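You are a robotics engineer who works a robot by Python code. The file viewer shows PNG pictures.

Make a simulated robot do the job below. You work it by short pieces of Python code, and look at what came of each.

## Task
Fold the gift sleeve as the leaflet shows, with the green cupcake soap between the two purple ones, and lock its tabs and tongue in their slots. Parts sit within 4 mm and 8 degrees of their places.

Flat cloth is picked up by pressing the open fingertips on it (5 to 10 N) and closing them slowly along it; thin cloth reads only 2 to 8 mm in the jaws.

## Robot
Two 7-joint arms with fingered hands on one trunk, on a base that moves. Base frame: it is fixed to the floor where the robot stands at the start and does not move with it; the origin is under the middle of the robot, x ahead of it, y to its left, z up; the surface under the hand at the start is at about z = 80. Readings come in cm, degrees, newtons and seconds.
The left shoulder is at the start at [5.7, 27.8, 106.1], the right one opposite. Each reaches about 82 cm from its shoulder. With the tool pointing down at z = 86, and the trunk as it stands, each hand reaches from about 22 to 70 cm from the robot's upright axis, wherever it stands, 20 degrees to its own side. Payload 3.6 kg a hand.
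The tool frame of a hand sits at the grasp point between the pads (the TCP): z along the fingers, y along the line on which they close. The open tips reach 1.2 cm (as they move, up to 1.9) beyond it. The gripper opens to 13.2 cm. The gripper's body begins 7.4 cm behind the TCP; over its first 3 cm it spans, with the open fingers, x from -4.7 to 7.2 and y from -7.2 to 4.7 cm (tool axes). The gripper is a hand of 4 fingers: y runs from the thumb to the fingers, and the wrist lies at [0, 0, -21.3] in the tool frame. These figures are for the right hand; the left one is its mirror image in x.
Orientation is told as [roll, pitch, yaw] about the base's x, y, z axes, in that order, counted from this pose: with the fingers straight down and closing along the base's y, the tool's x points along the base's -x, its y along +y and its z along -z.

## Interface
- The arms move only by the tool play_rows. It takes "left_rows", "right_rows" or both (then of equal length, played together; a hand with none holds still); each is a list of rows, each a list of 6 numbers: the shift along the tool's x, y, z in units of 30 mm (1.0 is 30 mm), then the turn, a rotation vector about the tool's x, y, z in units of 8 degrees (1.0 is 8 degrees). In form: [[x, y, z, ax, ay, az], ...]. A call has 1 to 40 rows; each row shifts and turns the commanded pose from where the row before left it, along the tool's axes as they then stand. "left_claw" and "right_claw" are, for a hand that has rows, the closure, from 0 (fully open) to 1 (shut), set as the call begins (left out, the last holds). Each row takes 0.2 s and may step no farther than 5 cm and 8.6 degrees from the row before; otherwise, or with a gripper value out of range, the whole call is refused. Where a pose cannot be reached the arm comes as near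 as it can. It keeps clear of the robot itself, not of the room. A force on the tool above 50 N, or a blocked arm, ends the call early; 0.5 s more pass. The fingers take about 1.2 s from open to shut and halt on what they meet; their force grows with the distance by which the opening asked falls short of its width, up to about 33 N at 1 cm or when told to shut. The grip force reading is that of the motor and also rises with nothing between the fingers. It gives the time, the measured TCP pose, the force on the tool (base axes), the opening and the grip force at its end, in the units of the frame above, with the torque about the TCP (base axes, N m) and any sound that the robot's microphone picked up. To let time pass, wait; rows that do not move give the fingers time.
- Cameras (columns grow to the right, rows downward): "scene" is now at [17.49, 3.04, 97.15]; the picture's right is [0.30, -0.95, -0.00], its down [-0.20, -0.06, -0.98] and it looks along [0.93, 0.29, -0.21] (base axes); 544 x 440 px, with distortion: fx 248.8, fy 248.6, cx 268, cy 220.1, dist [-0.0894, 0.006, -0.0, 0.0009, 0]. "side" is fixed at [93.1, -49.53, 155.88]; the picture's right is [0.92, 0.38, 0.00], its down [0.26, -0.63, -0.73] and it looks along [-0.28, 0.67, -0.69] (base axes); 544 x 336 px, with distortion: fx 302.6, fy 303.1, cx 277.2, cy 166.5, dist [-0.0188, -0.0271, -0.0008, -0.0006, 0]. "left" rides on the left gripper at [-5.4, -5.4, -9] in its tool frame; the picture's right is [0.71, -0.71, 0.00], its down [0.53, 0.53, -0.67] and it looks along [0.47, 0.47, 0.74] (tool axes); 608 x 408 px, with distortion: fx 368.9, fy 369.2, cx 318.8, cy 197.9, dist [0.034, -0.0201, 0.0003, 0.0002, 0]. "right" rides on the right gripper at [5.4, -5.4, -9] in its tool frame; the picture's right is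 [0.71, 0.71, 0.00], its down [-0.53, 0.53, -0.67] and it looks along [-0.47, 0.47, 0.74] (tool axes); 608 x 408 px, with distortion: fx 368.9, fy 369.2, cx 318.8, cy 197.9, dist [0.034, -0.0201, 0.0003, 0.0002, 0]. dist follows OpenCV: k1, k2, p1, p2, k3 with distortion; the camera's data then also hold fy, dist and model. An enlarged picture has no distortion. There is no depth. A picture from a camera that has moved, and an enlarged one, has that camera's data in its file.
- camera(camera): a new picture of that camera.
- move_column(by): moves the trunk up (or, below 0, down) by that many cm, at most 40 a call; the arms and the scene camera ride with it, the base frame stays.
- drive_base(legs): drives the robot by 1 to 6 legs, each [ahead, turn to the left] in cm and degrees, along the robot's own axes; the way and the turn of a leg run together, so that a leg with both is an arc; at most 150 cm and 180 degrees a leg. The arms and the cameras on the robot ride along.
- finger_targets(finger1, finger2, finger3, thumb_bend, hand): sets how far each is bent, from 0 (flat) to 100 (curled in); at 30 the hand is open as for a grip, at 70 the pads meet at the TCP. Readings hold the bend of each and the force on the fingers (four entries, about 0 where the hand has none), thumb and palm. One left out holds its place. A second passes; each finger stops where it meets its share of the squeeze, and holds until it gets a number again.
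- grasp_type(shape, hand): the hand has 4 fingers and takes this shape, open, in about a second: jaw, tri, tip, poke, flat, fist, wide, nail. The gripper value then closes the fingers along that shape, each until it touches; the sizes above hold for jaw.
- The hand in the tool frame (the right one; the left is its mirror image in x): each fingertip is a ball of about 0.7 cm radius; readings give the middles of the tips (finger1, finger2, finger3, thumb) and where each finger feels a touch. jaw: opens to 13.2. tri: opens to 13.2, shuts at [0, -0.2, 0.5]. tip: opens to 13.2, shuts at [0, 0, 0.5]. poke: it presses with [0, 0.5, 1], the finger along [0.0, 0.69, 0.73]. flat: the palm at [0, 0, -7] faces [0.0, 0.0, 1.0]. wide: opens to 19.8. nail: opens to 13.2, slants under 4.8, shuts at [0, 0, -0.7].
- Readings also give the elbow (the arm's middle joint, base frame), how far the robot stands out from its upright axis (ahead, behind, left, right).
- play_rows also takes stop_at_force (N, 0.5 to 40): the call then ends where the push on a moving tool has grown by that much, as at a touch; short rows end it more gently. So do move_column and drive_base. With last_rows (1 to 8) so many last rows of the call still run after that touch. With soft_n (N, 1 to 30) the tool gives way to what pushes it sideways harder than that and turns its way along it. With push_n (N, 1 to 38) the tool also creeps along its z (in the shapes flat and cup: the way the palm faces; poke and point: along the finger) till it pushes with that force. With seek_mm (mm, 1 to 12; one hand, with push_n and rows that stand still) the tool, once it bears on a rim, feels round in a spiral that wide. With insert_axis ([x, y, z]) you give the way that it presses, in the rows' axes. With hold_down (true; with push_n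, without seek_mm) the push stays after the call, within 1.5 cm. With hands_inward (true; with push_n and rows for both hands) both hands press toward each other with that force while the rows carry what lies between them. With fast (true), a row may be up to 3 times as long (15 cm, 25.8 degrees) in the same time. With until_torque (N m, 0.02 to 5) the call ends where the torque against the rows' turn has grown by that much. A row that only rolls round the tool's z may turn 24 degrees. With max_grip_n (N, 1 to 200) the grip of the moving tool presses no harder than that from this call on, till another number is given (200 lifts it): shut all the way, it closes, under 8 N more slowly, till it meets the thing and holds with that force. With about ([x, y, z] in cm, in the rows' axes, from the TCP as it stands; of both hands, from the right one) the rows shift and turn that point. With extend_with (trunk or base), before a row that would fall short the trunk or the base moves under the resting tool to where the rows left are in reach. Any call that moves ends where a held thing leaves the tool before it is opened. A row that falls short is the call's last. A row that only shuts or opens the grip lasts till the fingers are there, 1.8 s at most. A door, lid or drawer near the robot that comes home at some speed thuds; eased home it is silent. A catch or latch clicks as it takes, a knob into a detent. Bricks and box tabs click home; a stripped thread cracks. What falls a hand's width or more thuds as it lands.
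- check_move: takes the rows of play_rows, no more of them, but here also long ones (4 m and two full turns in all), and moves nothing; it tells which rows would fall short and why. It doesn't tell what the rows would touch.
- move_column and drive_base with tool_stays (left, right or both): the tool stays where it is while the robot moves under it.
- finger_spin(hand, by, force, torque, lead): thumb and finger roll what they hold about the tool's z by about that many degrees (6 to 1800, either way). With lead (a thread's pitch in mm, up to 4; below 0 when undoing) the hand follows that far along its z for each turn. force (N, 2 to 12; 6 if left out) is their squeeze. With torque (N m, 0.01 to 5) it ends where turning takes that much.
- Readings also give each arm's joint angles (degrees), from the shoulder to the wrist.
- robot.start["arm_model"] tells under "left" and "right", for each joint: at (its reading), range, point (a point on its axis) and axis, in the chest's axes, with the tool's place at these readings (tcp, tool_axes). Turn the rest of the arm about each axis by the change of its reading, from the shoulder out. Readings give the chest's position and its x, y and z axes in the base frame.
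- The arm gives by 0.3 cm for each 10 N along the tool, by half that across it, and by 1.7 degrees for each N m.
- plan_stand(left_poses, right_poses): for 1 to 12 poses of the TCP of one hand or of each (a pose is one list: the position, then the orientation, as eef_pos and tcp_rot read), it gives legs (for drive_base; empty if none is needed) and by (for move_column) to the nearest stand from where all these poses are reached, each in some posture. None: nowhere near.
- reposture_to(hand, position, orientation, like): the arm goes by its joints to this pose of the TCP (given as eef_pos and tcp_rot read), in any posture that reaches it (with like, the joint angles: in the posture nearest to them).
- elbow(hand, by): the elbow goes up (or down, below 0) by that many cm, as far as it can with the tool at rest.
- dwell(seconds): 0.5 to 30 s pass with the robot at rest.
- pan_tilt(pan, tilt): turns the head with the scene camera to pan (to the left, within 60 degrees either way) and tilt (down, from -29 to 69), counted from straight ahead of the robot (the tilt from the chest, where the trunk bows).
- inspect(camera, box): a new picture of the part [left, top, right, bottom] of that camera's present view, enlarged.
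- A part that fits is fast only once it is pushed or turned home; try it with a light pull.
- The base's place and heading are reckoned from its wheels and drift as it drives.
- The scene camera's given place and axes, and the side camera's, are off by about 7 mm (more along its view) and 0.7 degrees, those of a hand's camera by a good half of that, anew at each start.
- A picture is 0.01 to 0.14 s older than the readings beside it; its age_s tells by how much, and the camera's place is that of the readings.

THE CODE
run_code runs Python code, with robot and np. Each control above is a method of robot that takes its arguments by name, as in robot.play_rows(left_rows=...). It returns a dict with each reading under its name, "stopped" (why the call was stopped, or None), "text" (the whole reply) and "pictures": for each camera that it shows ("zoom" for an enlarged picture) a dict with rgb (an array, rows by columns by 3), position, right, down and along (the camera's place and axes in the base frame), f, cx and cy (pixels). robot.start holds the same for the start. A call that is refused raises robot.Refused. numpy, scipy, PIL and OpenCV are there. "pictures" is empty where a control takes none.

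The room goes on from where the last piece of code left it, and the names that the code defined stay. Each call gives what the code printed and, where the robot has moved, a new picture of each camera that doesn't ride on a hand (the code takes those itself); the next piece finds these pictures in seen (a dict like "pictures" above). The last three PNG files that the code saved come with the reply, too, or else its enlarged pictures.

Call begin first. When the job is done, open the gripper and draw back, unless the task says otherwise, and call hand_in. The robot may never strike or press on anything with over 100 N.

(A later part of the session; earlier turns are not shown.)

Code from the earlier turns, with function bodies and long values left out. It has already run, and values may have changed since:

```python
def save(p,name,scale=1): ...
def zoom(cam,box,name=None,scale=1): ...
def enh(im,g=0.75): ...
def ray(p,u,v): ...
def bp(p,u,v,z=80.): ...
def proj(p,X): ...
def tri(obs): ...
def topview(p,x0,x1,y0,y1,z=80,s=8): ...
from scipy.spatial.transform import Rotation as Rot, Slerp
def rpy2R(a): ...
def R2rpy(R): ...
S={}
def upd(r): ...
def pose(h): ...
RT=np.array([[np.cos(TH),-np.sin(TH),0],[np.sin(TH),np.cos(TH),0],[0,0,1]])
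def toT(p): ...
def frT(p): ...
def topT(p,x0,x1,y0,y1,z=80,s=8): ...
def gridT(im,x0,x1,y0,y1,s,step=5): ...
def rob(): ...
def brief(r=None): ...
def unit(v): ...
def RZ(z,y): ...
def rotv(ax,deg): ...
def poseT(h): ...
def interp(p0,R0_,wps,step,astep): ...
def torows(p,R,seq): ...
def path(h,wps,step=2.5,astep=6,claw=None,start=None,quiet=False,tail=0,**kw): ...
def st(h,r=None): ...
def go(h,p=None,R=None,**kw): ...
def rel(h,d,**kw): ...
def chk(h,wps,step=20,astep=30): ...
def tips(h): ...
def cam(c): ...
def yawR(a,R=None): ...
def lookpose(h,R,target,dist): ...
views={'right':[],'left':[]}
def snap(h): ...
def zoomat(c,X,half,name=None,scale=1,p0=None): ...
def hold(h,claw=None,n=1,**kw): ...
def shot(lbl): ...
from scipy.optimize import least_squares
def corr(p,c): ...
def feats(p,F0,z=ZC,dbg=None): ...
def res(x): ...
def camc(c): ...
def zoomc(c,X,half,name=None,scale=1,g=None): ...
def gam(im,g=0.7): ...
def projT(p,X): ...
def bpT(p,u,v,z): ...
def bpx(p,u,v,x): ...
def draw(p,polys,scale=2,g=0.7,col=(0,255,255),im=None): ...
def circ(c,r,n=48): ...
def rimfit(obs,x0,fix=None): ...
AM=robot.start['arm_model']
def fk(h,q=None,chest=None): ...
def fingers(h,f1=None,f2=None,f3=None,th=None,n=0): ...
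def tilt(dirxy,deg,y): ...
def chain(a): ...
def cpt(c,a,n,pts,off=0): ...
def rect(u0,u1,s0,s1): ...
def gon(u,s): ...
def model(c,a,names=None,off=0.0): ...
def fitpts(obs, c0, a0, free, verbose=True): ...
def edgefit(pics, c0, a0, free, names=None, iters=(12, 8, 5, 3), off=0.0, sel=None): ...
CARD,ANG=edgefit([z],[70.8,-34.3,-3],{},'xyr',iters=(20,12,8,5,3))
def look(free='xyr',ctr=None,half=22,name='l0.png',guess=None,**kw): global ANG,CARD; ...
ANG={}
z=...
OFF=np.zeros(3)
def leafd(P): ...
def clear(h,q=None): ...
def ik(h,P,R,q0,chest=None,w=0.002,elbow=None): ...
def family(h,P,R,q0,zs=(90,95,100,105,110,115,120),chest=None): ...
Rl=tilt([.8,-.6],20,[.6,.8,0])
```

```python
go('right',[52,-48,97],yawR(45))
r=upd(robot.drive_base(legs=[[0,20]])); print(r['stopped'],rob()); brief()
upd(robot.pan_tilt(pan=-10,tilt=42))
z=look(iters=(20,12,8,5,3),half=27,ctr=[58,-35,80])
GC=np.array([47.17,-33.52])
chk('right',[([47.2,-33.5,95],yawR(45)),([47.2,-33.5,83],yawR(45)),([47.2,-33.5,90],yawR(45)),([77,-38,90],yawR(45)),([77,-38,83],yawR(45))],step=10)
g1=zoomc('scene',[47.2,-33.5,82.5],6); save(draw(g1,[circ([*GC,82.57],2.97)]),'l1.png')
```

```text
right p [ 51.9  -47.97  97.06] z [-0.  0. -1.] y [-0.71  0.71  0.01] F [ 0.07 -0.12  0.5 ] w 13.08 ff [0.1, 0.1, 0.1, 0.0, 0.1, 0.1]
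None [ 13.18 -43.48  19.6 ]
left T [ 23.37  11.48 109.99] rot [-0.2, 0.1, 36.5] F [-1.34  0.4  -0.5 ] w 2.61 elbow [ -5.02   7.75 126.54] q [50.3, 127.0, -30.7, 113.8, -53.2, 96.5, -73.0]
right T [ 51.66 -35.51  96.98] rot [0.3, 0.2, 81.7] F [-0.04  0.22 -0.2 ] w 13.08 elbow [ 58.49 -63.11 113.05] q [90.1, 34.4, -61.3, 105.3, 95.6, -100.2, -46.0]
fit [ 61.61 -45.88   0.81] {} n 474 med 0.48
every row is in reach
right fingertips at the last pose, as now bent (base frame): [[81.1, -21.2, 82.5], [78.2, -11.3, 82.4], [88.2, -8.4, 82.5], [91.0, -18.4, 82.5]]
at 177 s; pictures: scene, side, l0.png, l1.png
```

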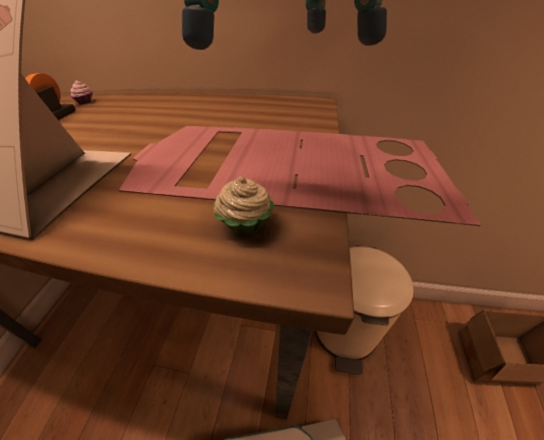

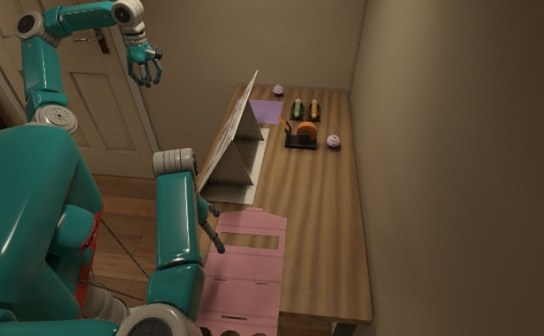

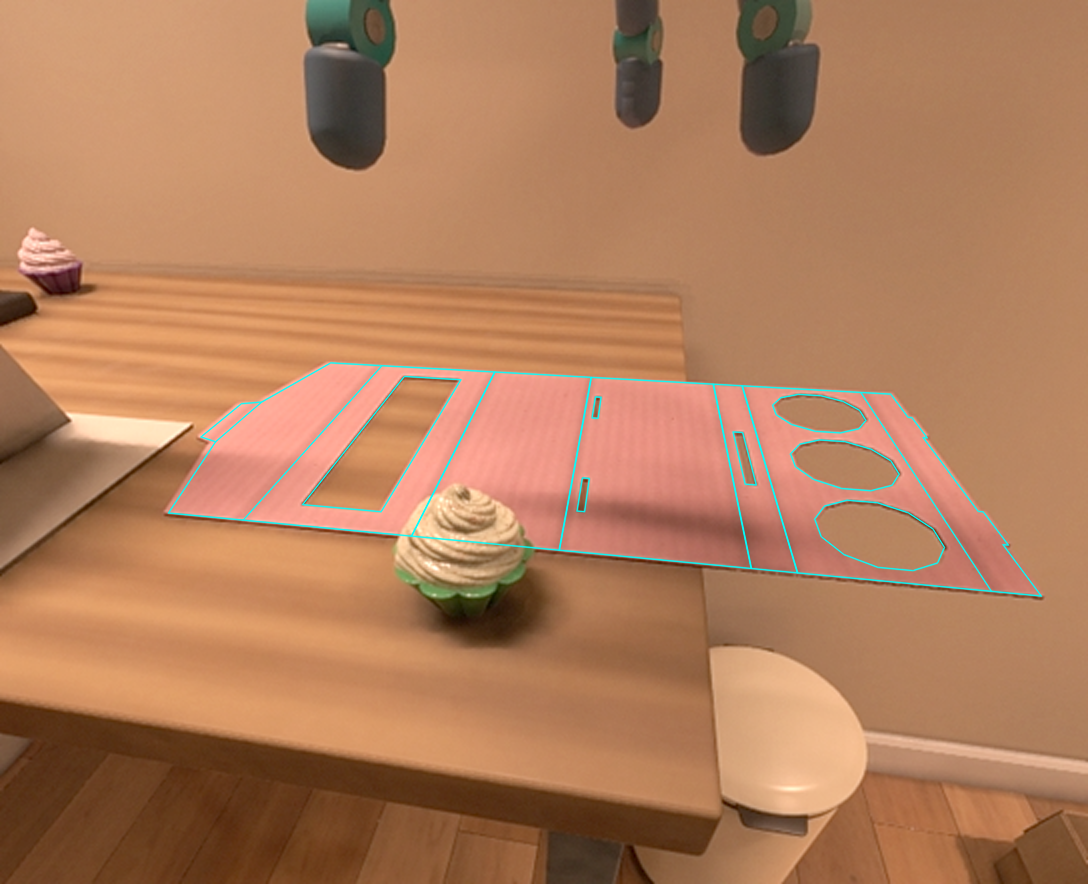

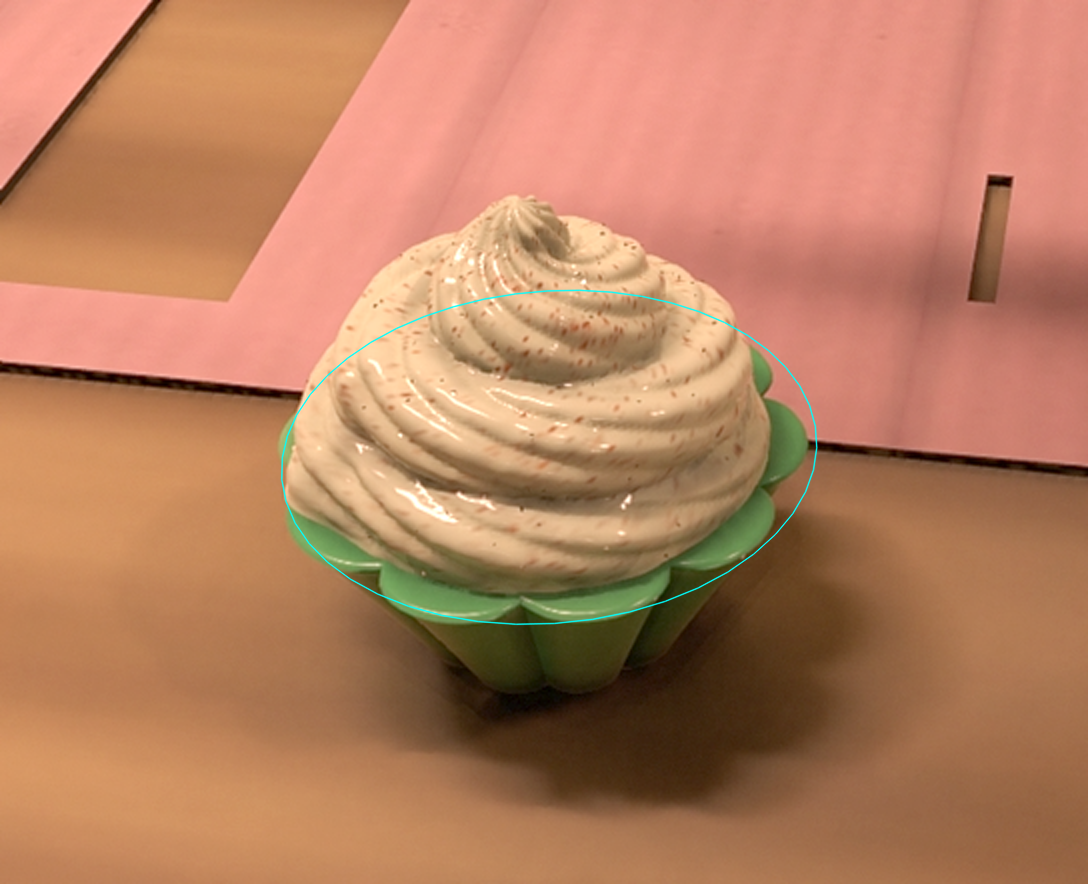

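```python
go('right',[47.15,-33.47,90],yawR(45),claw=0.3,tail=1)
go('right',[47.15,-33.47,83.0],yawR(45),step=1,tail=2,stop_at_force=5); print(tips('right'))
r=hold('right',1.0,max_grip_n=8); st('right',r); r=hold('right',n=3); st('right',r); print(tips('right'))
g1=zoomc('scene',[47.2,-33.5,84],8,'l0.png',1.5,0.7)
```

```text
right p [ 47.08 -33.6   90.09] z [-0. -0. -1.] y [-0.71  0.71  0.  ] F [-0.55  0.27  0.5 ] w 9.05 ff [0.1, 0.1, 0.0, 0.1, 0.1, 0.0]
right p [ 47.42 -33.54  82.99] z [ 0.  0. -1.] y [-0.7   0.71  0.  ] F [ 0.65 -0.61 -0.4 ] w 9.17 ff [0.0, 0.1, 0.0, 0.0, 0.0, 0.0]
[[ 43.78 -37.24  82.52]
 [ 43.74 -29.85  82.36]
 [ 51.26 -29.87  82.46]
 [ 51.2  -37.37  82.38]]
  >> right_touch: [[2.69, 0.02, 0.33], [0.08, 2.8, 0.33], [-2.93, -0.02, 0.32], [-0.03, -2.88, 0.28]]
right p [ 47.41 -33.56  82.97] z [-0. -0. -1.] y [-0.7   0.71  0.  ] F [-0.33 -1.47  0.4 ] w 5.11 ff [6.1, 6.6, 6.3, 0.0, 6.3, 0.0]
  >> right_touch: [[2.69, 0.04, 0.31], [0.01, 2.87, 0.29], [-2.91, 0.04, 0.28], [-0.04, -2.89, 0.21]]
right p [ 47.41 -33.55  82.97] z [-0. -0. -1.] y [-0.7   0.71  0.  ] F [-0.72 -0.31 -1.  ] w 5.11 ff [6.0, 6.6, 6.3, 0.0, 6.3, 0.0]
[[ 45.23 -35.78  82.42]
 [ 45.24 -31.25  82.43]
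 [ 49.82 -31.17  82.49]
 [ 49.65 -35.81  82.45]]
at 185 s; pictures: scene, side, l0.png
```

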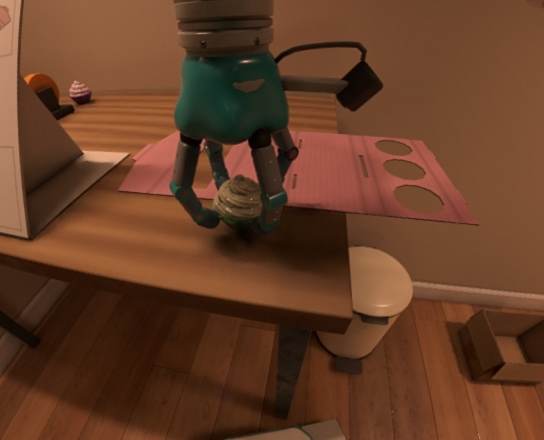

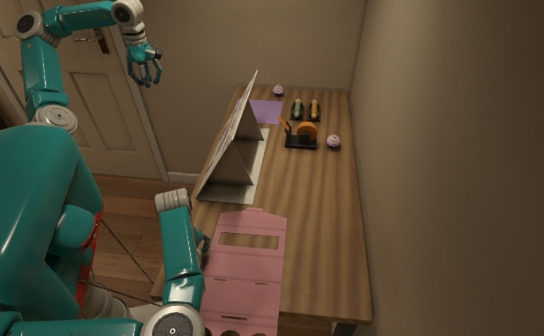

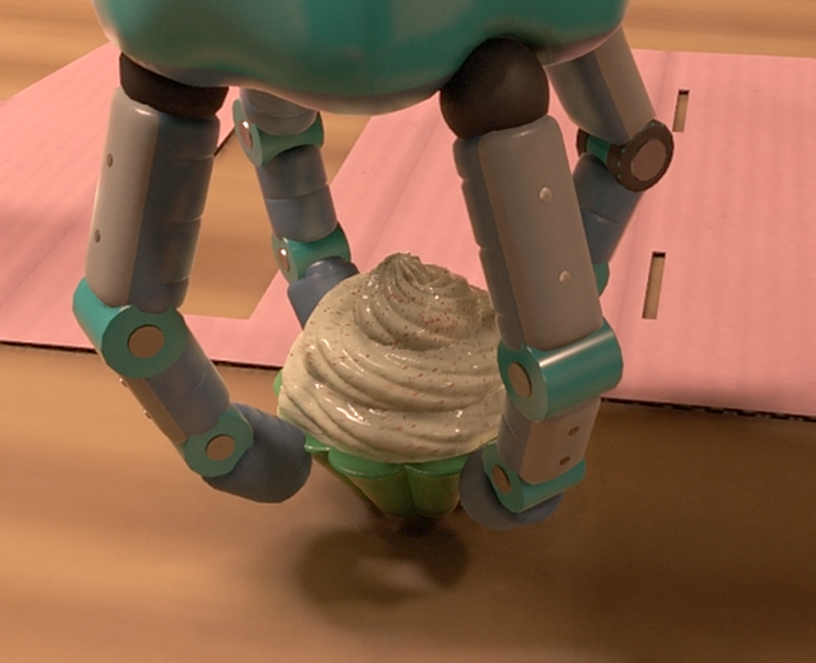

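```python
rel('right',[0,0,6],step=1,tail=3); print(S['right_mean force'])
go('right',[77,-38,89],yawR(45),step=2); go('right',[77,-38,84],yawR(45),step=1,tail=1)
r=rel('right',[0,0,-2],step=0.12,stop_at_force=2)
g1=zoomc('scene',[77,-38,83],8,'l0.png',1.5,0.7)
```

```text
>> right_touch: [[2.73, 0.01, 0.33], [0.05, 2.78, 0.33], [-2.9, 0.0, 0.26], [0.1, -2.89, 0.25]]
right p [ 47.47 -33.22  88.88] z [-0. -0. -1.] y [-0.7   0.71  0.  ] F [ 0.29  0.64 -0.9 ] w 5.11 ff [6.1, 6.6, 6.2, 0.0, 6.2, 0.1]
[-0.33, -0.09, -0.58]
  >> right_touch: [[2.7, 0.01, 0.28], [0.02, 2.78, 0.3], [-2.85, 0.04, 0.3], [0.0, -2.8, 0.17]]
right p [ 76.7  -38.15  89.15] z [ 0. -0. -1.] y [-0.71  0.71 -0.  ] F [-0.69 -0.94 -0.2 ] w 5.11 ff [6.1, 6.4, 6.5, 0.1, 5.7, 0.0]
  >> right_touch: [[2.73, -0.02, 0.26], [0.03, 2.77, 0.28], [-2.89, -0.05, 0.35], [-0.02, -2.75, 0.14]]
right p [ 77.18 -38.01  84.03] z [ 0.    0.01 -1.  ] y [-0.7   0.71  0.  ] F [-0.56 -0.15 -0.4 ] w 5.11 ff [6.2, 6.3, 6.4, 0.0, 5.7, 0.1]
  >> right_touch: [[1.97, -0.01, 0.07], [0.02, 2.05, 0.13], [-2.2, -0.01, 0.06], [0.03, -2.11, 0.07]]
right p [ 77.25 -38.    81.93] z [ 0.    0.01 -1.  ] y [-0.7   0.71  0.  ] F [-0.25 -0.86 -0.7 ] w 4.35 ff [4.3, 4.5, 4.6, 0.0, 4.1, 0.1]
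at 196 s; pictures: scene, side, l0.png
```

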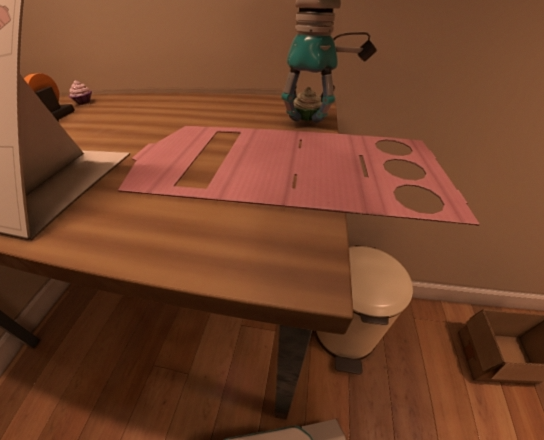

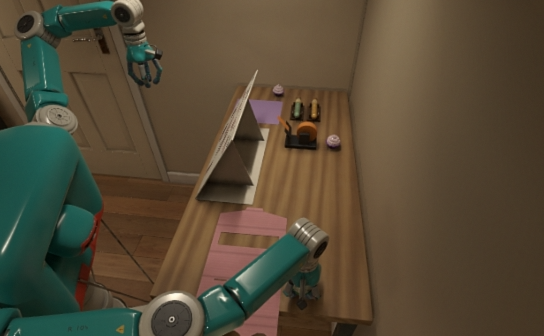

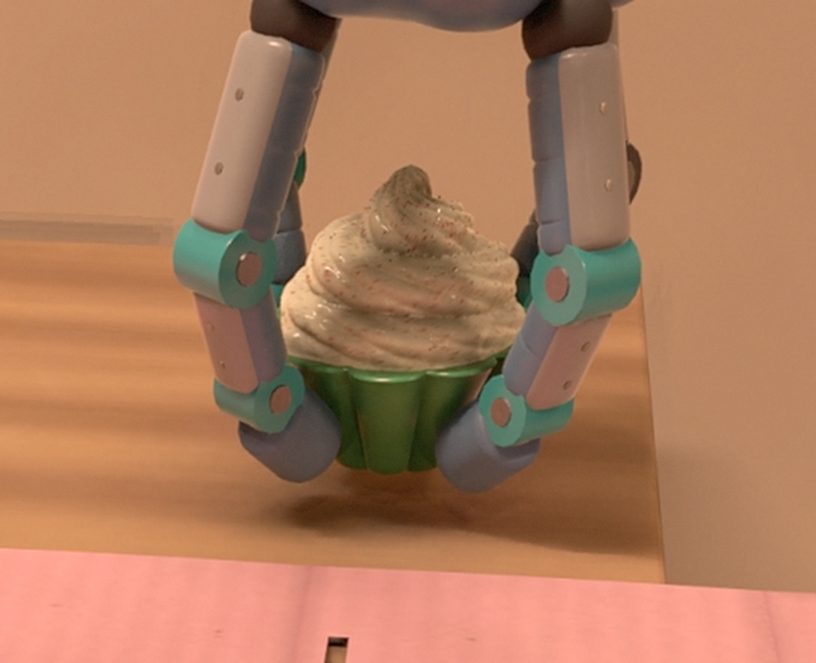

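```python
r=rel('right',[0,0,-0.35],step=0.12,stop_at_force=2)
for c in (0.66,0.62,0.58,0.54,0.48,0.3):
    r=hold('right',c); print(c,S['right_grip_width'],S['right_finger forces'],r['stopped'])
g1=zoomc('scene',[77,-38,83],8,'l0.png',1.5,0.7)
```

```text
>> right_touch: [[1.94, 0.03, 0.06], [-0.03, 1.97, 0.03], [-2.21, 0.0, 0.14], [0.06, -2.06, 0.17]]
right p [ 77.12 -38.13  81.7 ] z [ 0.    0.01 -1.  ] y [-0.7   0.71  0.  ] F [ 0.17  0.58 -0.9 ] w 4.35 ff [4.4, 4.6, 4.6, 0.0, 4.2, 0.0]
0.66 4.53 [0.6, 0.7, 0.7, 0.0, 0.6, 0.1] None
0.62 4.95 [0.1, 0.1, 0.1, 0.0, 0.1, 0.0] None
0.58 5.51 [0.0, 0.0, 0.0, 0.0, 0.1, 0.1] None
0.54 6.03 [0.1, 0.0, 0.1, 0.1, 0.1, 0.0] None
0.48 6.83 [0.0, 0.0, 0.1, 0.0, 0.0, 0.0] None
0.3 8.93 [0.0, 0.0, 0.0, 0.0, 0.1, 0.0] None
at 201 s; pictures: scene, side, l0.png
```

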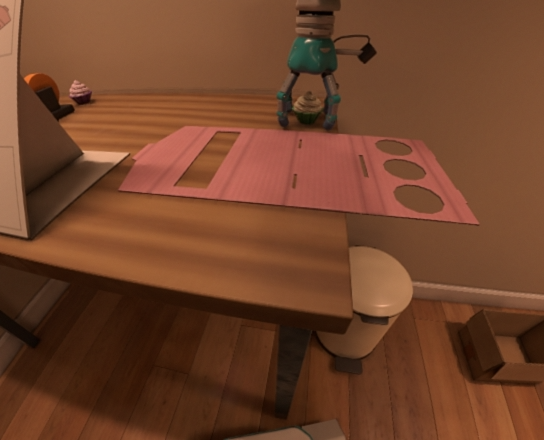

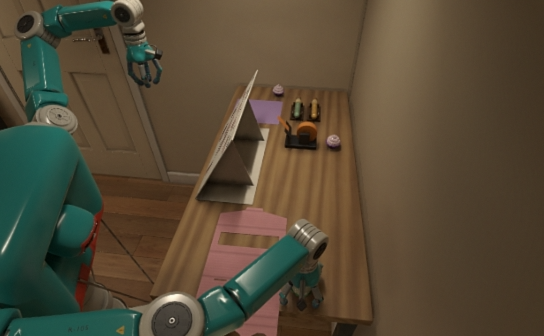

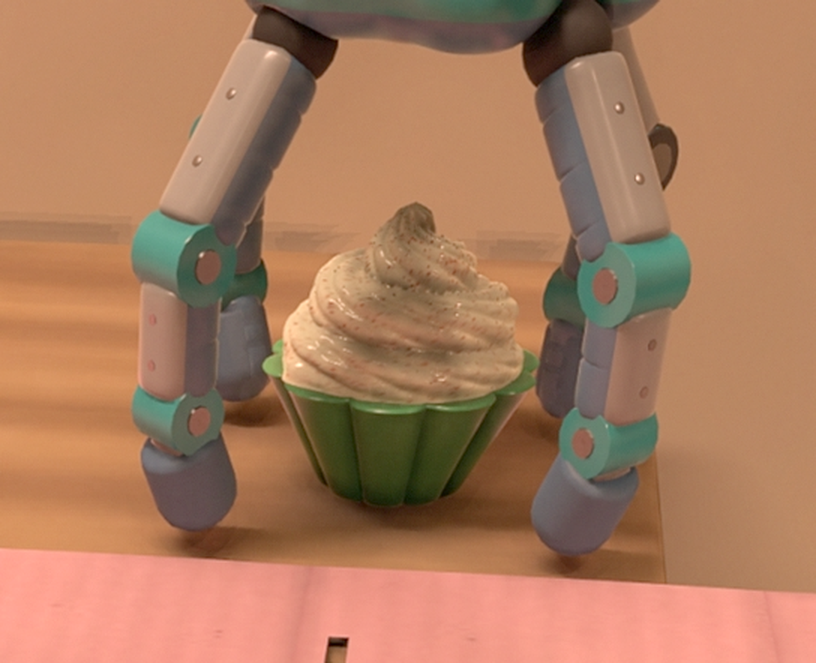

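```python
rel('right',[0,0,8],step=1.5)
go('right',[62,-40,90],yawR(45))
hold('right',0.75,n=2,max_grip_n=200)
z=look(iters=(12,8,5,3),half=27,ctr=[58,-35,80])
go('right',[61.6,-40,82.3],yawR(45),tail=1)
r=rel('right',[0,0,-1.5],step=0.1,stop_at_force=3); print(tips('right'))
r=hold('right',n=4,push_n=8); st('right',r)
for k in range(2):
    t0=tips('right');c0=list(CARD)
    r=rel('right',[(49.4-c0[0])/(2-k),(-45.5-c0[1])/(2-k),0],step=0.4,push_n=8); d=(tips('right')-t0).mean(0); print(d)
    z=look(guess=[c0[0]+d[0],c0[1]+d[1],c0[2]],iters=(20,12,8,5,3),half=25,ctr=[c0[0]-6,-35,80])
```

```text
right p [ 77.23 -38.04  89.61] z [ 0.    0.01 -1.  ] y [-0.7   0.71  0.  ] F [-0.36  0.21  0.6 ] w 8.92 ff [0.0, 0.0, 0.0, 0.0, 0.1, 0.0]
right p [ 61.95 -40.12  90.08] z [ 0. -0. -1.] y [-0.71  0.7  -0.  ] F [-0.14  0.25  0.2 ] w 8.92 ff [0.0, 0.2, 0.0, 0.0, 0.0, 0.0]
fit [ 61.59 -45.81   0.85] {} n 482 med 0.48
right p [ 61.58 -40.08  82.23] z [-0. -0. -1.] y [-0.7   0.71 -0.  ] F [ 0.02  0.41 -0.6 ] w 3.25 ff [0.1, 0.0, 0.0, 0.1, 0.1, 0.0]
STOPPED: stopped in row 10 (right hand): the force on the tool changed by as much as was asked; the commanded pose now lies on the row's line, as far along as the tool got
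  >> right_touch: [[2.29, 0.08, 1.24], [-0.09, 2.21, 1.2], [-2.15, 0.11, 1.32], -]
right p [ 61.56 -39.85  81.53] z [-0. -0. -1.] y [-0.7   0.71 -0.  ] F [0.32 0.01 2.  ] w 3.24 ff [0.8, 0.8, 0.4, 0.1, 0.0, 0.0]
[[ 59.98 -41.53  81.03]
 [ 59.92 -38.22  81.07]
 [ 63.15 -38.23  81.03]
 [ 63.19 -41.47  81.01]]
  >> right_touch: [[2.2, -0.04, 1.27], [-0.14, 2.2, 1.21], [-2.23, 0.0, 1.25], [-0.09, -2.48, 1.2]]
right p [ 61.56 -39.87  81.5 ] z [-0. -0. -1.] y [-0.7   0.71 -0.  ] F [-1.99 -1.81  8.9 ] w 3.34 ff [2.4, 2.4, 1.6, 0.0, 1.6, 0.0]
  >> right_touch: [[2.14, 0.05, 1.25], [-0.03, 2.33, 1.3], [-2.2, 0.08, 1.38], [-0.04, -2.52, 1.3]]
right p [ 55.64 -39.78  81.37] z [ 0. -0. -1.] y [-0.7   0.71 -0.  ] F [ 2.11 -0.62  8.8 ] w 3.35 ff [2.1, 3.0, 1.7, 0.0, 2.0, 0.1]
[-5.91  0.12 -0.13]
fit [ 57.79 -45.65   1.37] {} n 477 med 0.52
  >> right_touch: [[2.24, 0.0, 1.33], [-0.02, 2.36, 1.36], [-2.22, 0.05, 1.3], [0.04, -2.48, 1.32]]
right p [ 47.16 -39.52  81.53] z [ 0. -0. -1.] y [-0.7   0.71 -0.  ] F [3.37 0.47 9.4 ] w 3.35 ff [2.5, 3.1, 2.7, 0.1, 0.8, 0.0]
[-8.48  0.26  0.16]
fit [ 49.   -45.31  -0.26] {} n 285 med 1.3
at 220 s; pictures: scene, side, l0.png
```

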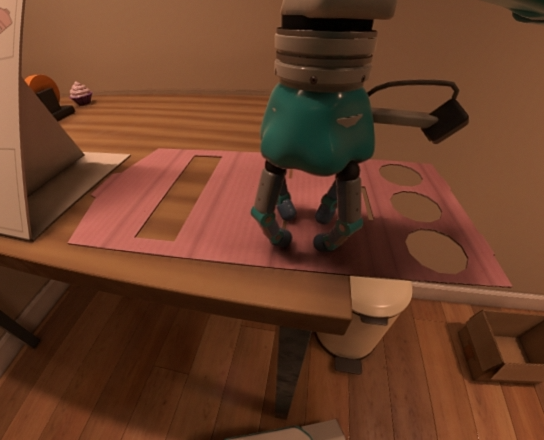

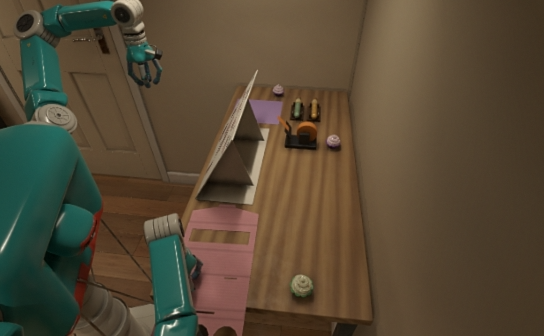

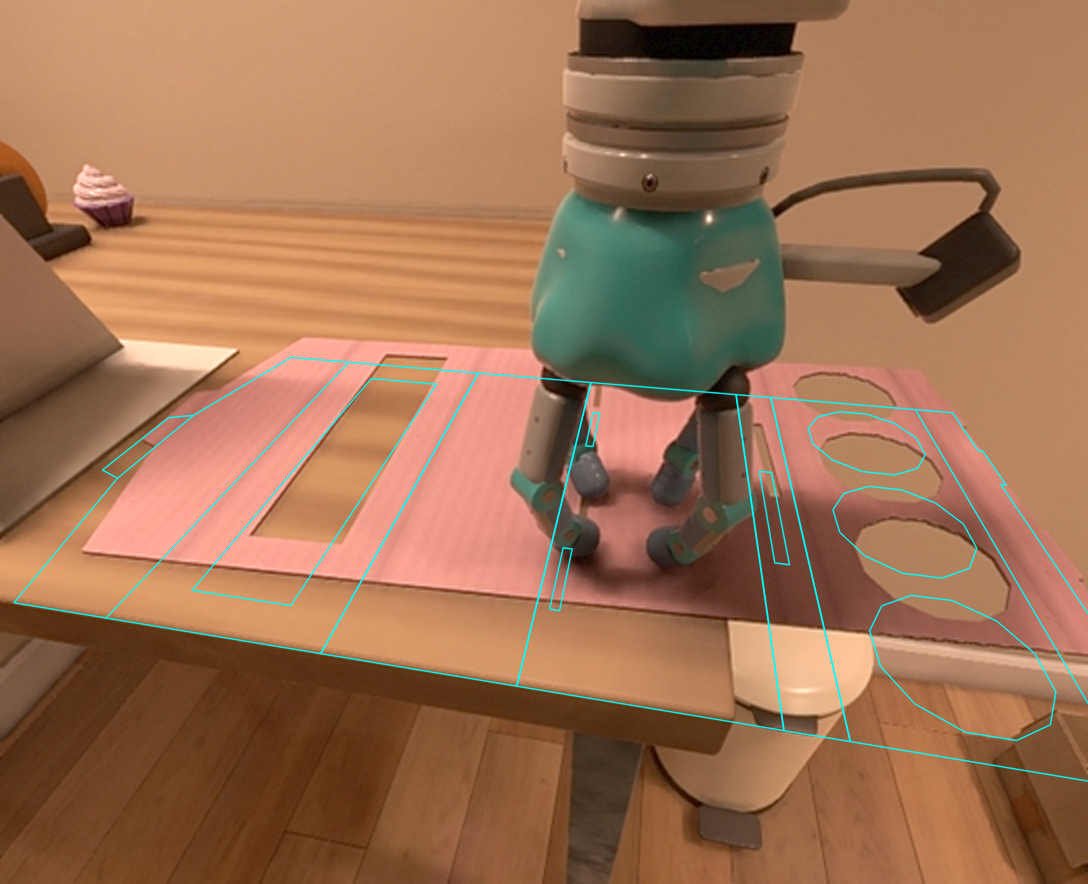

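```python
rel('right',[0,0,1.5],step=0.5); rel('right',[2,-10,12])
z=look(guess=[53,-45.3,2],iters=(25,15,8,5,3),half=25,ctr=[50,-35,80],name=None)
r=upd(robot.drive_base(legs=[[0,-19.6],[-8,0]])); print(r['stopped'],rob()); brief()
upd(robot.pan_tilt(pan=5,tilt=35))
z=look(iters=(20,12,8,5,3),half=27,ctr=[50,-35,80])
```

```text
right p [ 46.98 -39.64  82.75] z [ 0. -0. -1.] y [-0.7   0.71 -0.  ] F [-0.02 -0.41 -0.1 ] w 3.34 ff [0.1, 0.0, 0.0, 0.0, 0.1, 0.0]
right p [ 49.02 -49.7   94.6 ] z [ 0. -0. -1.] y [-0.7   0.71 -0.  ] F [-0.24  0.59 -0.5 ] w 3.34 ff [0.0, 0.0, 0.1, 0.0, 0.0, 0.0]
fit [ 53.38 -45.45   2.49] {} n 478 med 0.49
None [  5.05 -42.39  -0.5 ]
left T [ 33.47   5.52 109.99] rot [-0.1, 0.2, 16.5] F [ 0.17 -1.2   0.4 ] w 2.61 elbow [  5.56  11.79 126.84] q [50.3, 127.0, -31.3, 114.2, -53.5, 95.9, -73.0]
right T [ 36.63 -60.71  94.56] rot [-0.2, 0.0, 41.2] F [ 0.36 -0.21 -0.1 ] w 3.34 elbow [ 35.13 -89.28 111.63] q [77.7, 57.4, -55.7, 134.2, 97.8, -98.4, -22.0]
fit [ 53.41 -45.56   2.32] {} n 498 med 0.48
at 227 s; pictures: scene, side, l0.png
```

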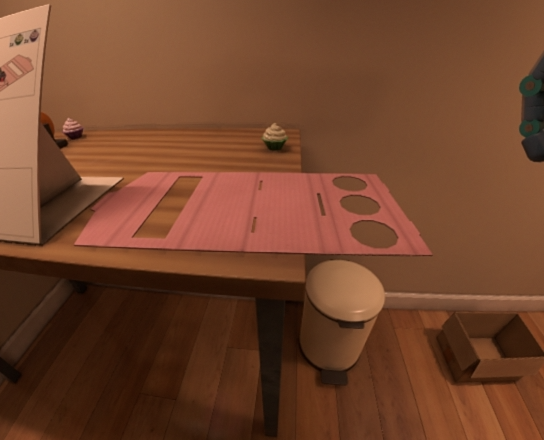

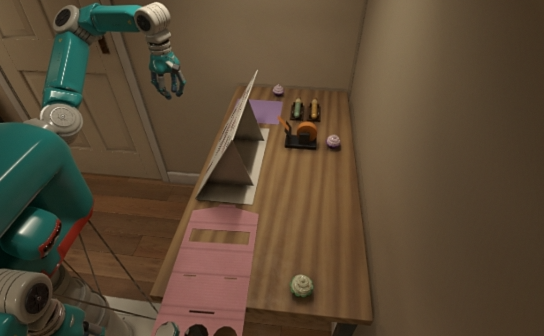

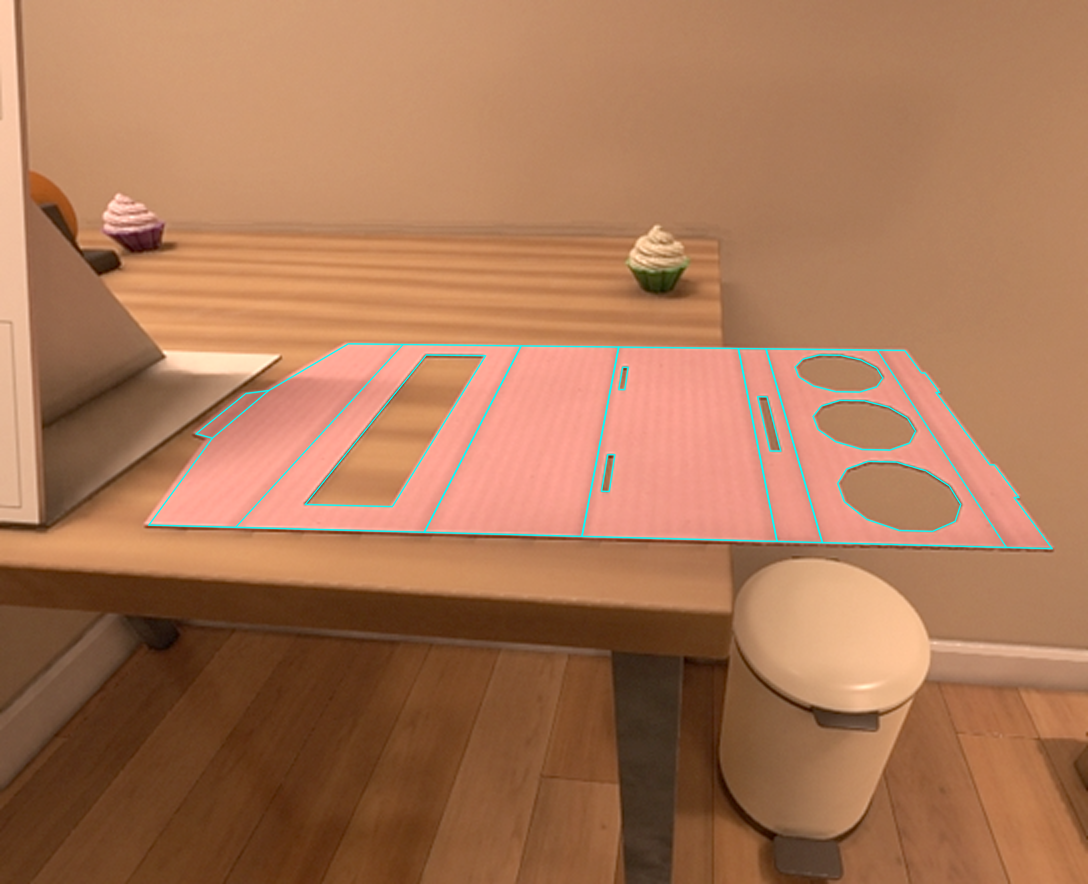

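```python
Rl=tilt([.75,-.66],25,[.66,.75,0])
for P in([49,-38.5,81.5],[49,-31,81.5],[40,-30,100]):
    print(P); family('left',P,Rl,[80,30,-60,90,-60,90,0],zs=(100,110,115,120))
Rr=RZ([.35,.6,.6],[0,-.7,.7])
for P in([50,-49,78.5],[50,-45,84]):
    print(P); family('right',P,Rr,[30,30,0,90,0,0,0],zs=(85,90,95,100))
```

```text
[49, -38.5, 81.5]
100 [  64.   37.  -68.  113. -128.   76.  -44.] 0.0 elbow [ 38.  -4. 100.] {'upper': 6.9, 'fore': 7.3, 'hand': 16.9, 'cam': 29.7, 'tips': 25.3}
110 [  85.   41.  -91.  113. -121.   58.  -30.] 0.0 elbow [ 40.  -5. 110.] {'upper': 9.7, 'fore': 9.3, 'hand': 16.9, 'cam': 29.7, 'tips': 25.3}
115 [  95.   39. -103.  113. -119.   48.  -23.] 0.0 elbow [ 41.  -7. 115.] {'upper': 11.8, 'fore': 10.9, 'hand': 16.9, 'cam': 29.7, 'tips': 25.3}
120 [ 107.   35. -116.  113. -120.   37.  -14.] 0.0 elbow [ 40. -11. 120.] {'upper': 14.9, 'fore': 13.2, 'hand': 16.9, 'cam': 29.7, 'tips': 25.3}
[49, -31, 81.5]
100 [  57.   49.  -62.  120. -125.   74.  -51.] 0.0 elbow [ 34.   3. 100.] {'upper': 10.0, 'fore': 7.6, 'hand': 9.8, 'cam': 22.2, 'tips': 18.0}
110 [  79.   54.  -89.  120. -121.   55.  -38.] 0.0 elbow [ 37.   2. 110.] {'upper': 12.6, 'fore': 8.5, 'hand': 9.8, 'cam': 22.2, 'tips': 18.0}
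115 [  92.   53. -103.  120. -121.   46.  -30.] 0.0 elbow [ 38.  -0. 115.] {'upper': 14.3, 'fore': 9.3, 'hand': 9.8, 'cam': 22.2, 'tips': 18.0}
120 [ 104.   49. -118.  120. -124.   35.  -20.] 0.0 elbow [ 38.  -4. 120.] {'upper': 16.4, 'fore': 10.2, 'hand': 9.8, 'cam': 22.2, 'tips': 18.0}
[40, -30, 100]
100 [  62.   38.  -26.  139. -103.  115.  -38.] 0.0 elbow [ 37.  -2. 101.] {'upper': 7.8, 'fore': 9.3, 'hand': 16.2, 'cam': 28.3, 'tips': 18.5}
110 [ 74.  55. -42. 140. -96.  94. -34.] 0.0 elbow [ 36.   3. 110.] {'upper': 13.5, 'fore': 15.0, 'hand': 16.2, 'cam': 28.3, 'tips': 18.5}
115 [ 83.  62. -53. 140. -94.  83. -33.] 0.0 elbow [ 35.   5. 115.] {'upper': 17.0, 'fore': 18.5, 'hand': 16.2, 'cam': 28.3, 'tips': 18.5}
120 [ 95.  67. -67. 141. -92.  73. -33.] 0.0 elbow [ 33.   5. 120.] {'upper': 20.9, 'fore': 22.1, 'hand': 16.2, 'cam': 28.3, 'tips': 18.5}
[50, -49, 78.5]
85 [ 35.  20. -75.  52.  40.  81.  30.] 0.0 elbow [ 26. -77.  85.] {'upper': 60.5, 'fore': 48.4, 'hand': 34.7, 'cam': 36.6, 'tips': 35.4}
90 [  52.   18. -114.   51.   77.   98.   20.] 0.0 elbow [ 32. -75.  89.] {'upper': 57.8, 'fore': 48.4, 'hand': 34.7, 'cam': 36.6, 'tips': 35.4}
95 [  63.    8. -147.   51.  110.  114.   21.] 0.1 elbow [ 35. -69.  92.] {'upper': 52.4, 'fore': 48.3, 'hand': 34.7, 'cam': 36.6, 'tips': 35.4}
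100 [  63.    8. -147.   52.  110.  114.   21.] 0.1 elbow [ 35. -70.  92.] {'upper': 52.4, 'fore': 48.3, 'hand': 34.7, 'cam': 36.6, 'tips': 35.4}
[50, -45, 84]
85 [ 34.  22. -68.  68.  37.  67.  25.] 0.0 elbow [ 26. -78.  85.] {'upper': 61.7, 'fore': 43.2, 'hand': 30.2, 'cam': 31.4, 'tips': 30.9}
90 [ 49.  24. -95.  68.  64.  81.  14.] 0.0 elbow [ 32. -78.  90.] {'upper': 60.8, 'fore': 43.2, 'hand': 30.2, 'cam': 31.4, 'tips': 30.9}
95 [  64.   19. -122.   68.   89.   98.   10.] 0.0 elbow [ 36. -74.  94.] {'upper': 56.6, 'fore': 43.2, 'hand': 30.2, 'cam': 31.4, 'tips': 30.9}
100 [  75.    7. -147.   67.  114.  115.   13.] 0.0 elbow [ 38. -67.  98.] {'upper': 50.2, 'fore': 43.2, 'hand': 30.2, 'cam': 31.4, 'tips': 30.9}
at 227 s; pictures: none, as the robot has not moved
```

```python
def repo(h,P,R,like,do=True,elbow=None,minc=4):
    q,e=ik(h,np.array(P,float),R,like,elbow=elbow); q0=np.array(S[h+'_joint angles'])
    cs=[min(clear(h,q0+(q-q0)*t).values()) for t in np.linspace(0,1,12)]
    tp=np.array([fk(h,q0+(q-q0)*t)[0][7] for t in np.linspace(0,1,7)])
    print('q',q.round(),'err',round(e,2),'min leaflet clearance',min(cs),'tcp path',tp.round().tolist())
    if do and min(cs)>minc and e<0.5:
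        r=upd(robot.reposture_to(hand=h,position=frT(P).tolist(),orientation=R2rpy(RT@R).tolist(),like=q.tolist())); st(h,r); print(S[h+'_joint angles'],clear(h))
    return q
hold('left',0.0)
repo('left',[40,-27,102],Rl,[85,60,-55,140,-94,83,-33],elbow=118)
def snapL(): 
    p=snap('left'); return p['rgb']
ims=[]
for yaw in (-45,-100,-150,-190):
    R=rotv([.66,.75,0],-20)@yawR(yaw); P=lookpose('left',R,[52,-45,80],30); print(yaw,P)
    q,e=ik('left',P,R,S['left_joint angles']); print(q.round(),e,clear('left',q))
```

```text
q [ 87.  72. -55. 141. -87.  78. -39.] err 0.0 min leaflet clearance 5.0 tcp path [[33.0, 6.0, 110.0], [36.0, 2.0, 107.0], [39.0, -2.0, 105.0], [41.0, -8.0, 103.0], [42.0, -14.0, 102.0], [42.0, -21.0, 102.0], [40.0, -27.0, 102.0]]
left p [ 40.1  -27.14 102.08] z [ 0.32 -0.28 -0.91] y [ 0.66  0.75 -0.  ] F [ 0.85  0.06 -0.2 ] w 13.12 ff [0.0, 0.0, 0.1, 0.1, 0.1, 0.1]
[87.7, 71.9, -55.0, 141.1, -86.4, 77.9, -38.9] {'upper': 21.8, 'fore': 23.2, 'hand': 15.0, 'cam': 27.1, 'tips': 11.8}
-45 [ 48.21 -54.07  95.32]
[ 100.   16.  -73.   88. -100.   78.  -41.] 0.0013639816063277697 {'upper': 13.4, 'fore': 14.9, 'hand': 34.8, 'cam': 46.9, 'tips': 36.3}
-100 [ 38.55 -49.23  91.51]
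[  98.   22.  -78.  115. -106.   77.  -74.] 0.0009102754529284389 {'upper': 11.8, 'fore': 13.3, 'hand': 32.1, 'cam': 42.7, 'tips': 30.1}
-150 [ 37.1  -39.22  88.71]
[  95.   39.  -85.  134. -112.   72. -120.] 0.0013150180667608534 {'upper': 11.9, 'fore': 13.4, 'hand': 22.6, 'cam': 28.4, 'tips': 22.4}
-190 [ 42.01 -32.31  88.39]
[ 104.   54. -101.  133. -109.   54. -172.] 0.005703130531999062 {'upper': 18.1, 'fore': 16.5, 'hand': 14.6, 'cam': 14.7, 'tips': 12.7}
at 230 s; pictures: scene, side
```

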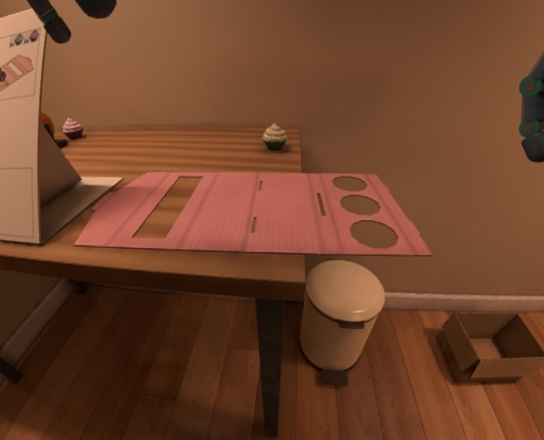

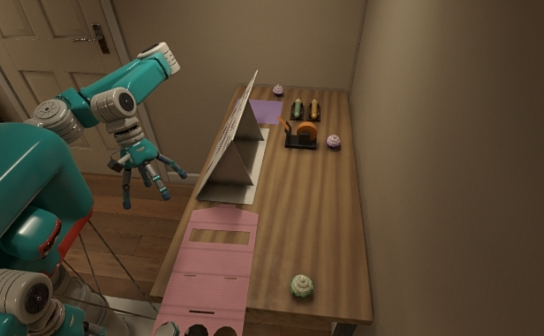

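```python
go('right',[42,-78,95],yawR(25))
for yaw,tg,d in [(-45,[52,-40,80],30),(-100,[52,-42,80],32),(-150,[53,-45,80],36)]:
    R=rotv([.66,.75,0],-20)@yawR(yaw); P=lookpose('left',R,tg,d); print(yaw,P)
    r=chk('left',[(P,R)])
    if 'every row' in r['text']:
        go('left',P,R,astep=8,tail=1); print(S['left_joint angles'],clear('left')); snapL()
z=look(half=27,ctr=[50,-35,80],name=None)
save(np.hstack([draw(p,model(CARD,ANG),scale=1) for p in views['left']]),'l0.png')
```

```text
right p [ 41.84 -77.97  94.93] z [ 0.  0. -1.] y [-0.42  0.91  0.  ] F [-0.64  0.29  0.6 ] w 3.32 ff [0.0, 0.0, 0.0, 0.0, 0.0, 0.0]
-45 [ 48.21 -49.07  95.32]
every row is in reach
left fingertips at the last pose, as now bent (base frame): [[66.1, -36.8, 97.2], [63.5, -27.1, 94.9], [54.1, -30.1, 92.2], [56.7, -39.9, 94.4]]
left p [ 48.29 -49.2   95.14] z [ 0.26 -0.23 -0.94] y [0.71 0.71 0.02] F [ 0.29  0.64 -0.7 ] w 13.12 ff [0.0, 0.0, 0.0, 0.0, 0.1, 0.1]
[95.6, 24.3, -70.7, 98.4, -101.2, 79.8, -40.1] {'upper': 11.0, 'fore': 12.5, 'hand': 30.2, 'cam': 42.2, 'tips': 31.5}
-100 [ 37.08 -46.67  92.8 ]
every row is in reach
left fingertips at the last pose, as now bent (base frame): [[49.3, -41.4, 93.7], [55.5, -33.2, 94.5], [48.0, -27.0, 91.1], [41.7, -35.2, 90.2]]
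left p [ 36.82 -46.42  92.92] z [ 0.25 -0.22 -0.94] y [ 0.95 -0.14  0.29] F [ 0.37 -0.52  0.  ] w 13.12 ff [0.0, 0.0, 0.0, 0.0, 0.0, 0.1]
[99.1, 26.9, -76.3, 123.0, -103.5, 78.7, -70.7] {'upper': 11.9, 'fore': 13.4, 'hand': 30.2, 'cam': 41.4, 'tips': 27.9}
-150 [ 33.24 -37.32  91.68]
every row is in reach
left fingertips at the last pose, as now bent (base frame): [[37.8, -31.8, 90.4], [47.5, -31.3, 93.5], [47.6, -21.1, 92.0], [37.8, -21.7, 88.7]]
left p [ 33.19 -37.35  91.61] z [ 0.26 -0.23 -0.94] y [ 0.45 -0.83  0.33] F [-0.26  0.18 -0.3 ] w 13.12 ff [0.0, 0.1, 0.1, 0.1, 0.0, 0.0]
[99.0, 41.5, -81.4, 143.5, -107.3, 74.8, -113.2] {'upper': 13.9, 'fore': 15.4, 'hand': 23.3, 'cam': 30.7, 'tips': 22.3}
fit [ 53.42 -45.62   2.34] {} n 414 med 0.29
at 239 s; pictures: scene, side, l0.png
```

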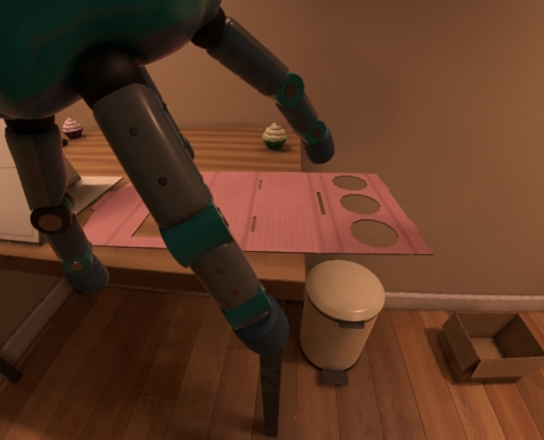

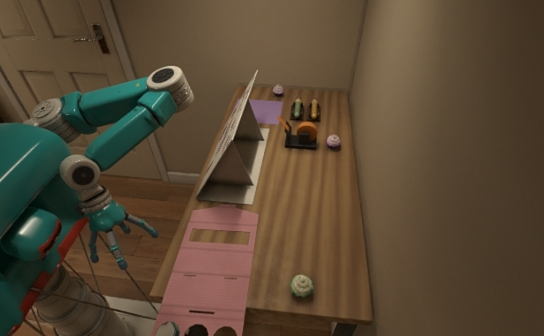

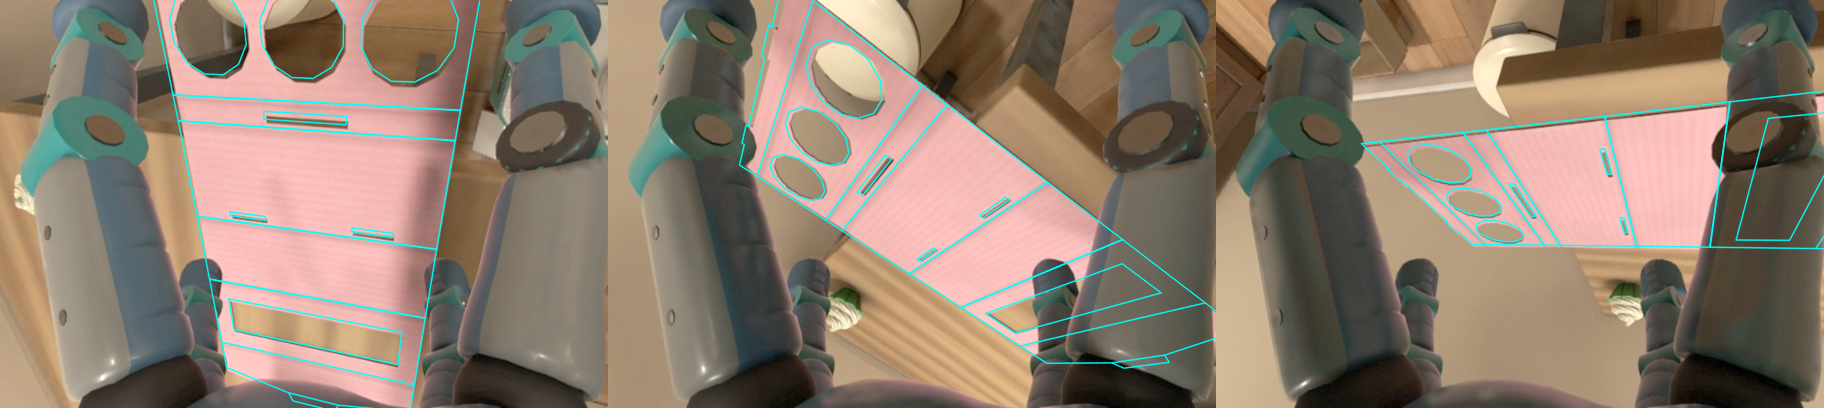

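```python
def tiltR(dirxy,deg,yaw):
    d=unit([dirxy[0],dirxy[1],0]); return rotv(np.cross([0,0,-1],d),deg)@yawR(yaw)
def press(h,n=10,dmax=1.5):
    r=rel(h,[0,0,-dmax],step=0.1,stop_at_force=3,quiet=True)
    r=hold(h,n=5,push_n=n,hold_down=True); st(h,r); print(tips(h)[3]); return r
path('left',[([42,-36,93],tiltR([.6,-.8],22,-90)),([46,-36,93],tiltR([.6,-.8],25,0)),([50,-37,90],tiltR([.6,-.8],25,90))],astep=8)
upd(robot.grasp_type(shape='poke',hand='left')); print(S['left_joint angles'],clear('left'))
RLH=tiltR([.6,-.8],25,90)
go('left',[51,-39.6,82.4],RLH,tail=1); print(tips('left'),S['left_joint angles'],clear('left'))
press('left',10)
z=look(half=22,ctr=[50,-40,83])
save(cam('left'),'l1.png')
```

```text
left p [ 50.19 -37.02  89.83] z [ 0.25 -0.33 -0.91] y [-0.97 -0.05 -0.25] F [ 0.39  0.62 -1.3 ] w 13.12 ff [0.0, 0.1, 0.1, 0.0, 0.0, 0.0]
[73.8, 44.2, -62.5, 114.3, -109.0, 75.1, 84.6] {'upper': 9.4, 'fore': 9.3, 'hand': 15.5, 'cam': 12.7, 'tips': 21.6}
left p [ 50.97 -39.57  82.36] z [ 0.25 -0.34 -0.91] y [-0.97 -0.04 -0.25] F [-0.76 -0.09  0.8 ] w 0.02 ff [0.0, 0.0, 0.1, 0.0, 0.1, 0.0]
[[ 50.36 -36.82  84.19]
 [ 48.34 -38.79  84.32]
 [ 50.22 -40.46  85.51]
 [ 51.2  -39.77  81.91]] [68.2, 37.2, -67.9, 107.1, -118.2, 69.3, 83.1] {'upper': 7.1, 'fore': 6.6, 'hand': 15.7, 'cam': 16.2, 'tips': 24.6}
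  >> left_touch: [-, -, -, [-0.38, -0.01, 1.26]]
left p [ 50.97 -39.65  81.49] z [ 0.26 -0.34 -0.9 ] y [-0.97 -0.05 -0.26] F [2.11 2.92 9.  ] w 0.02 ff [0.1, 0.1, 0.0, 0.1, 8.3, 0.0]
[ 51.2  -39.85  81.04]
fit [ 53.36 -45.62   2.29] {} n 457 med 0.48
at 253 s; pictures: scene, side, l0.png, l1.png
```

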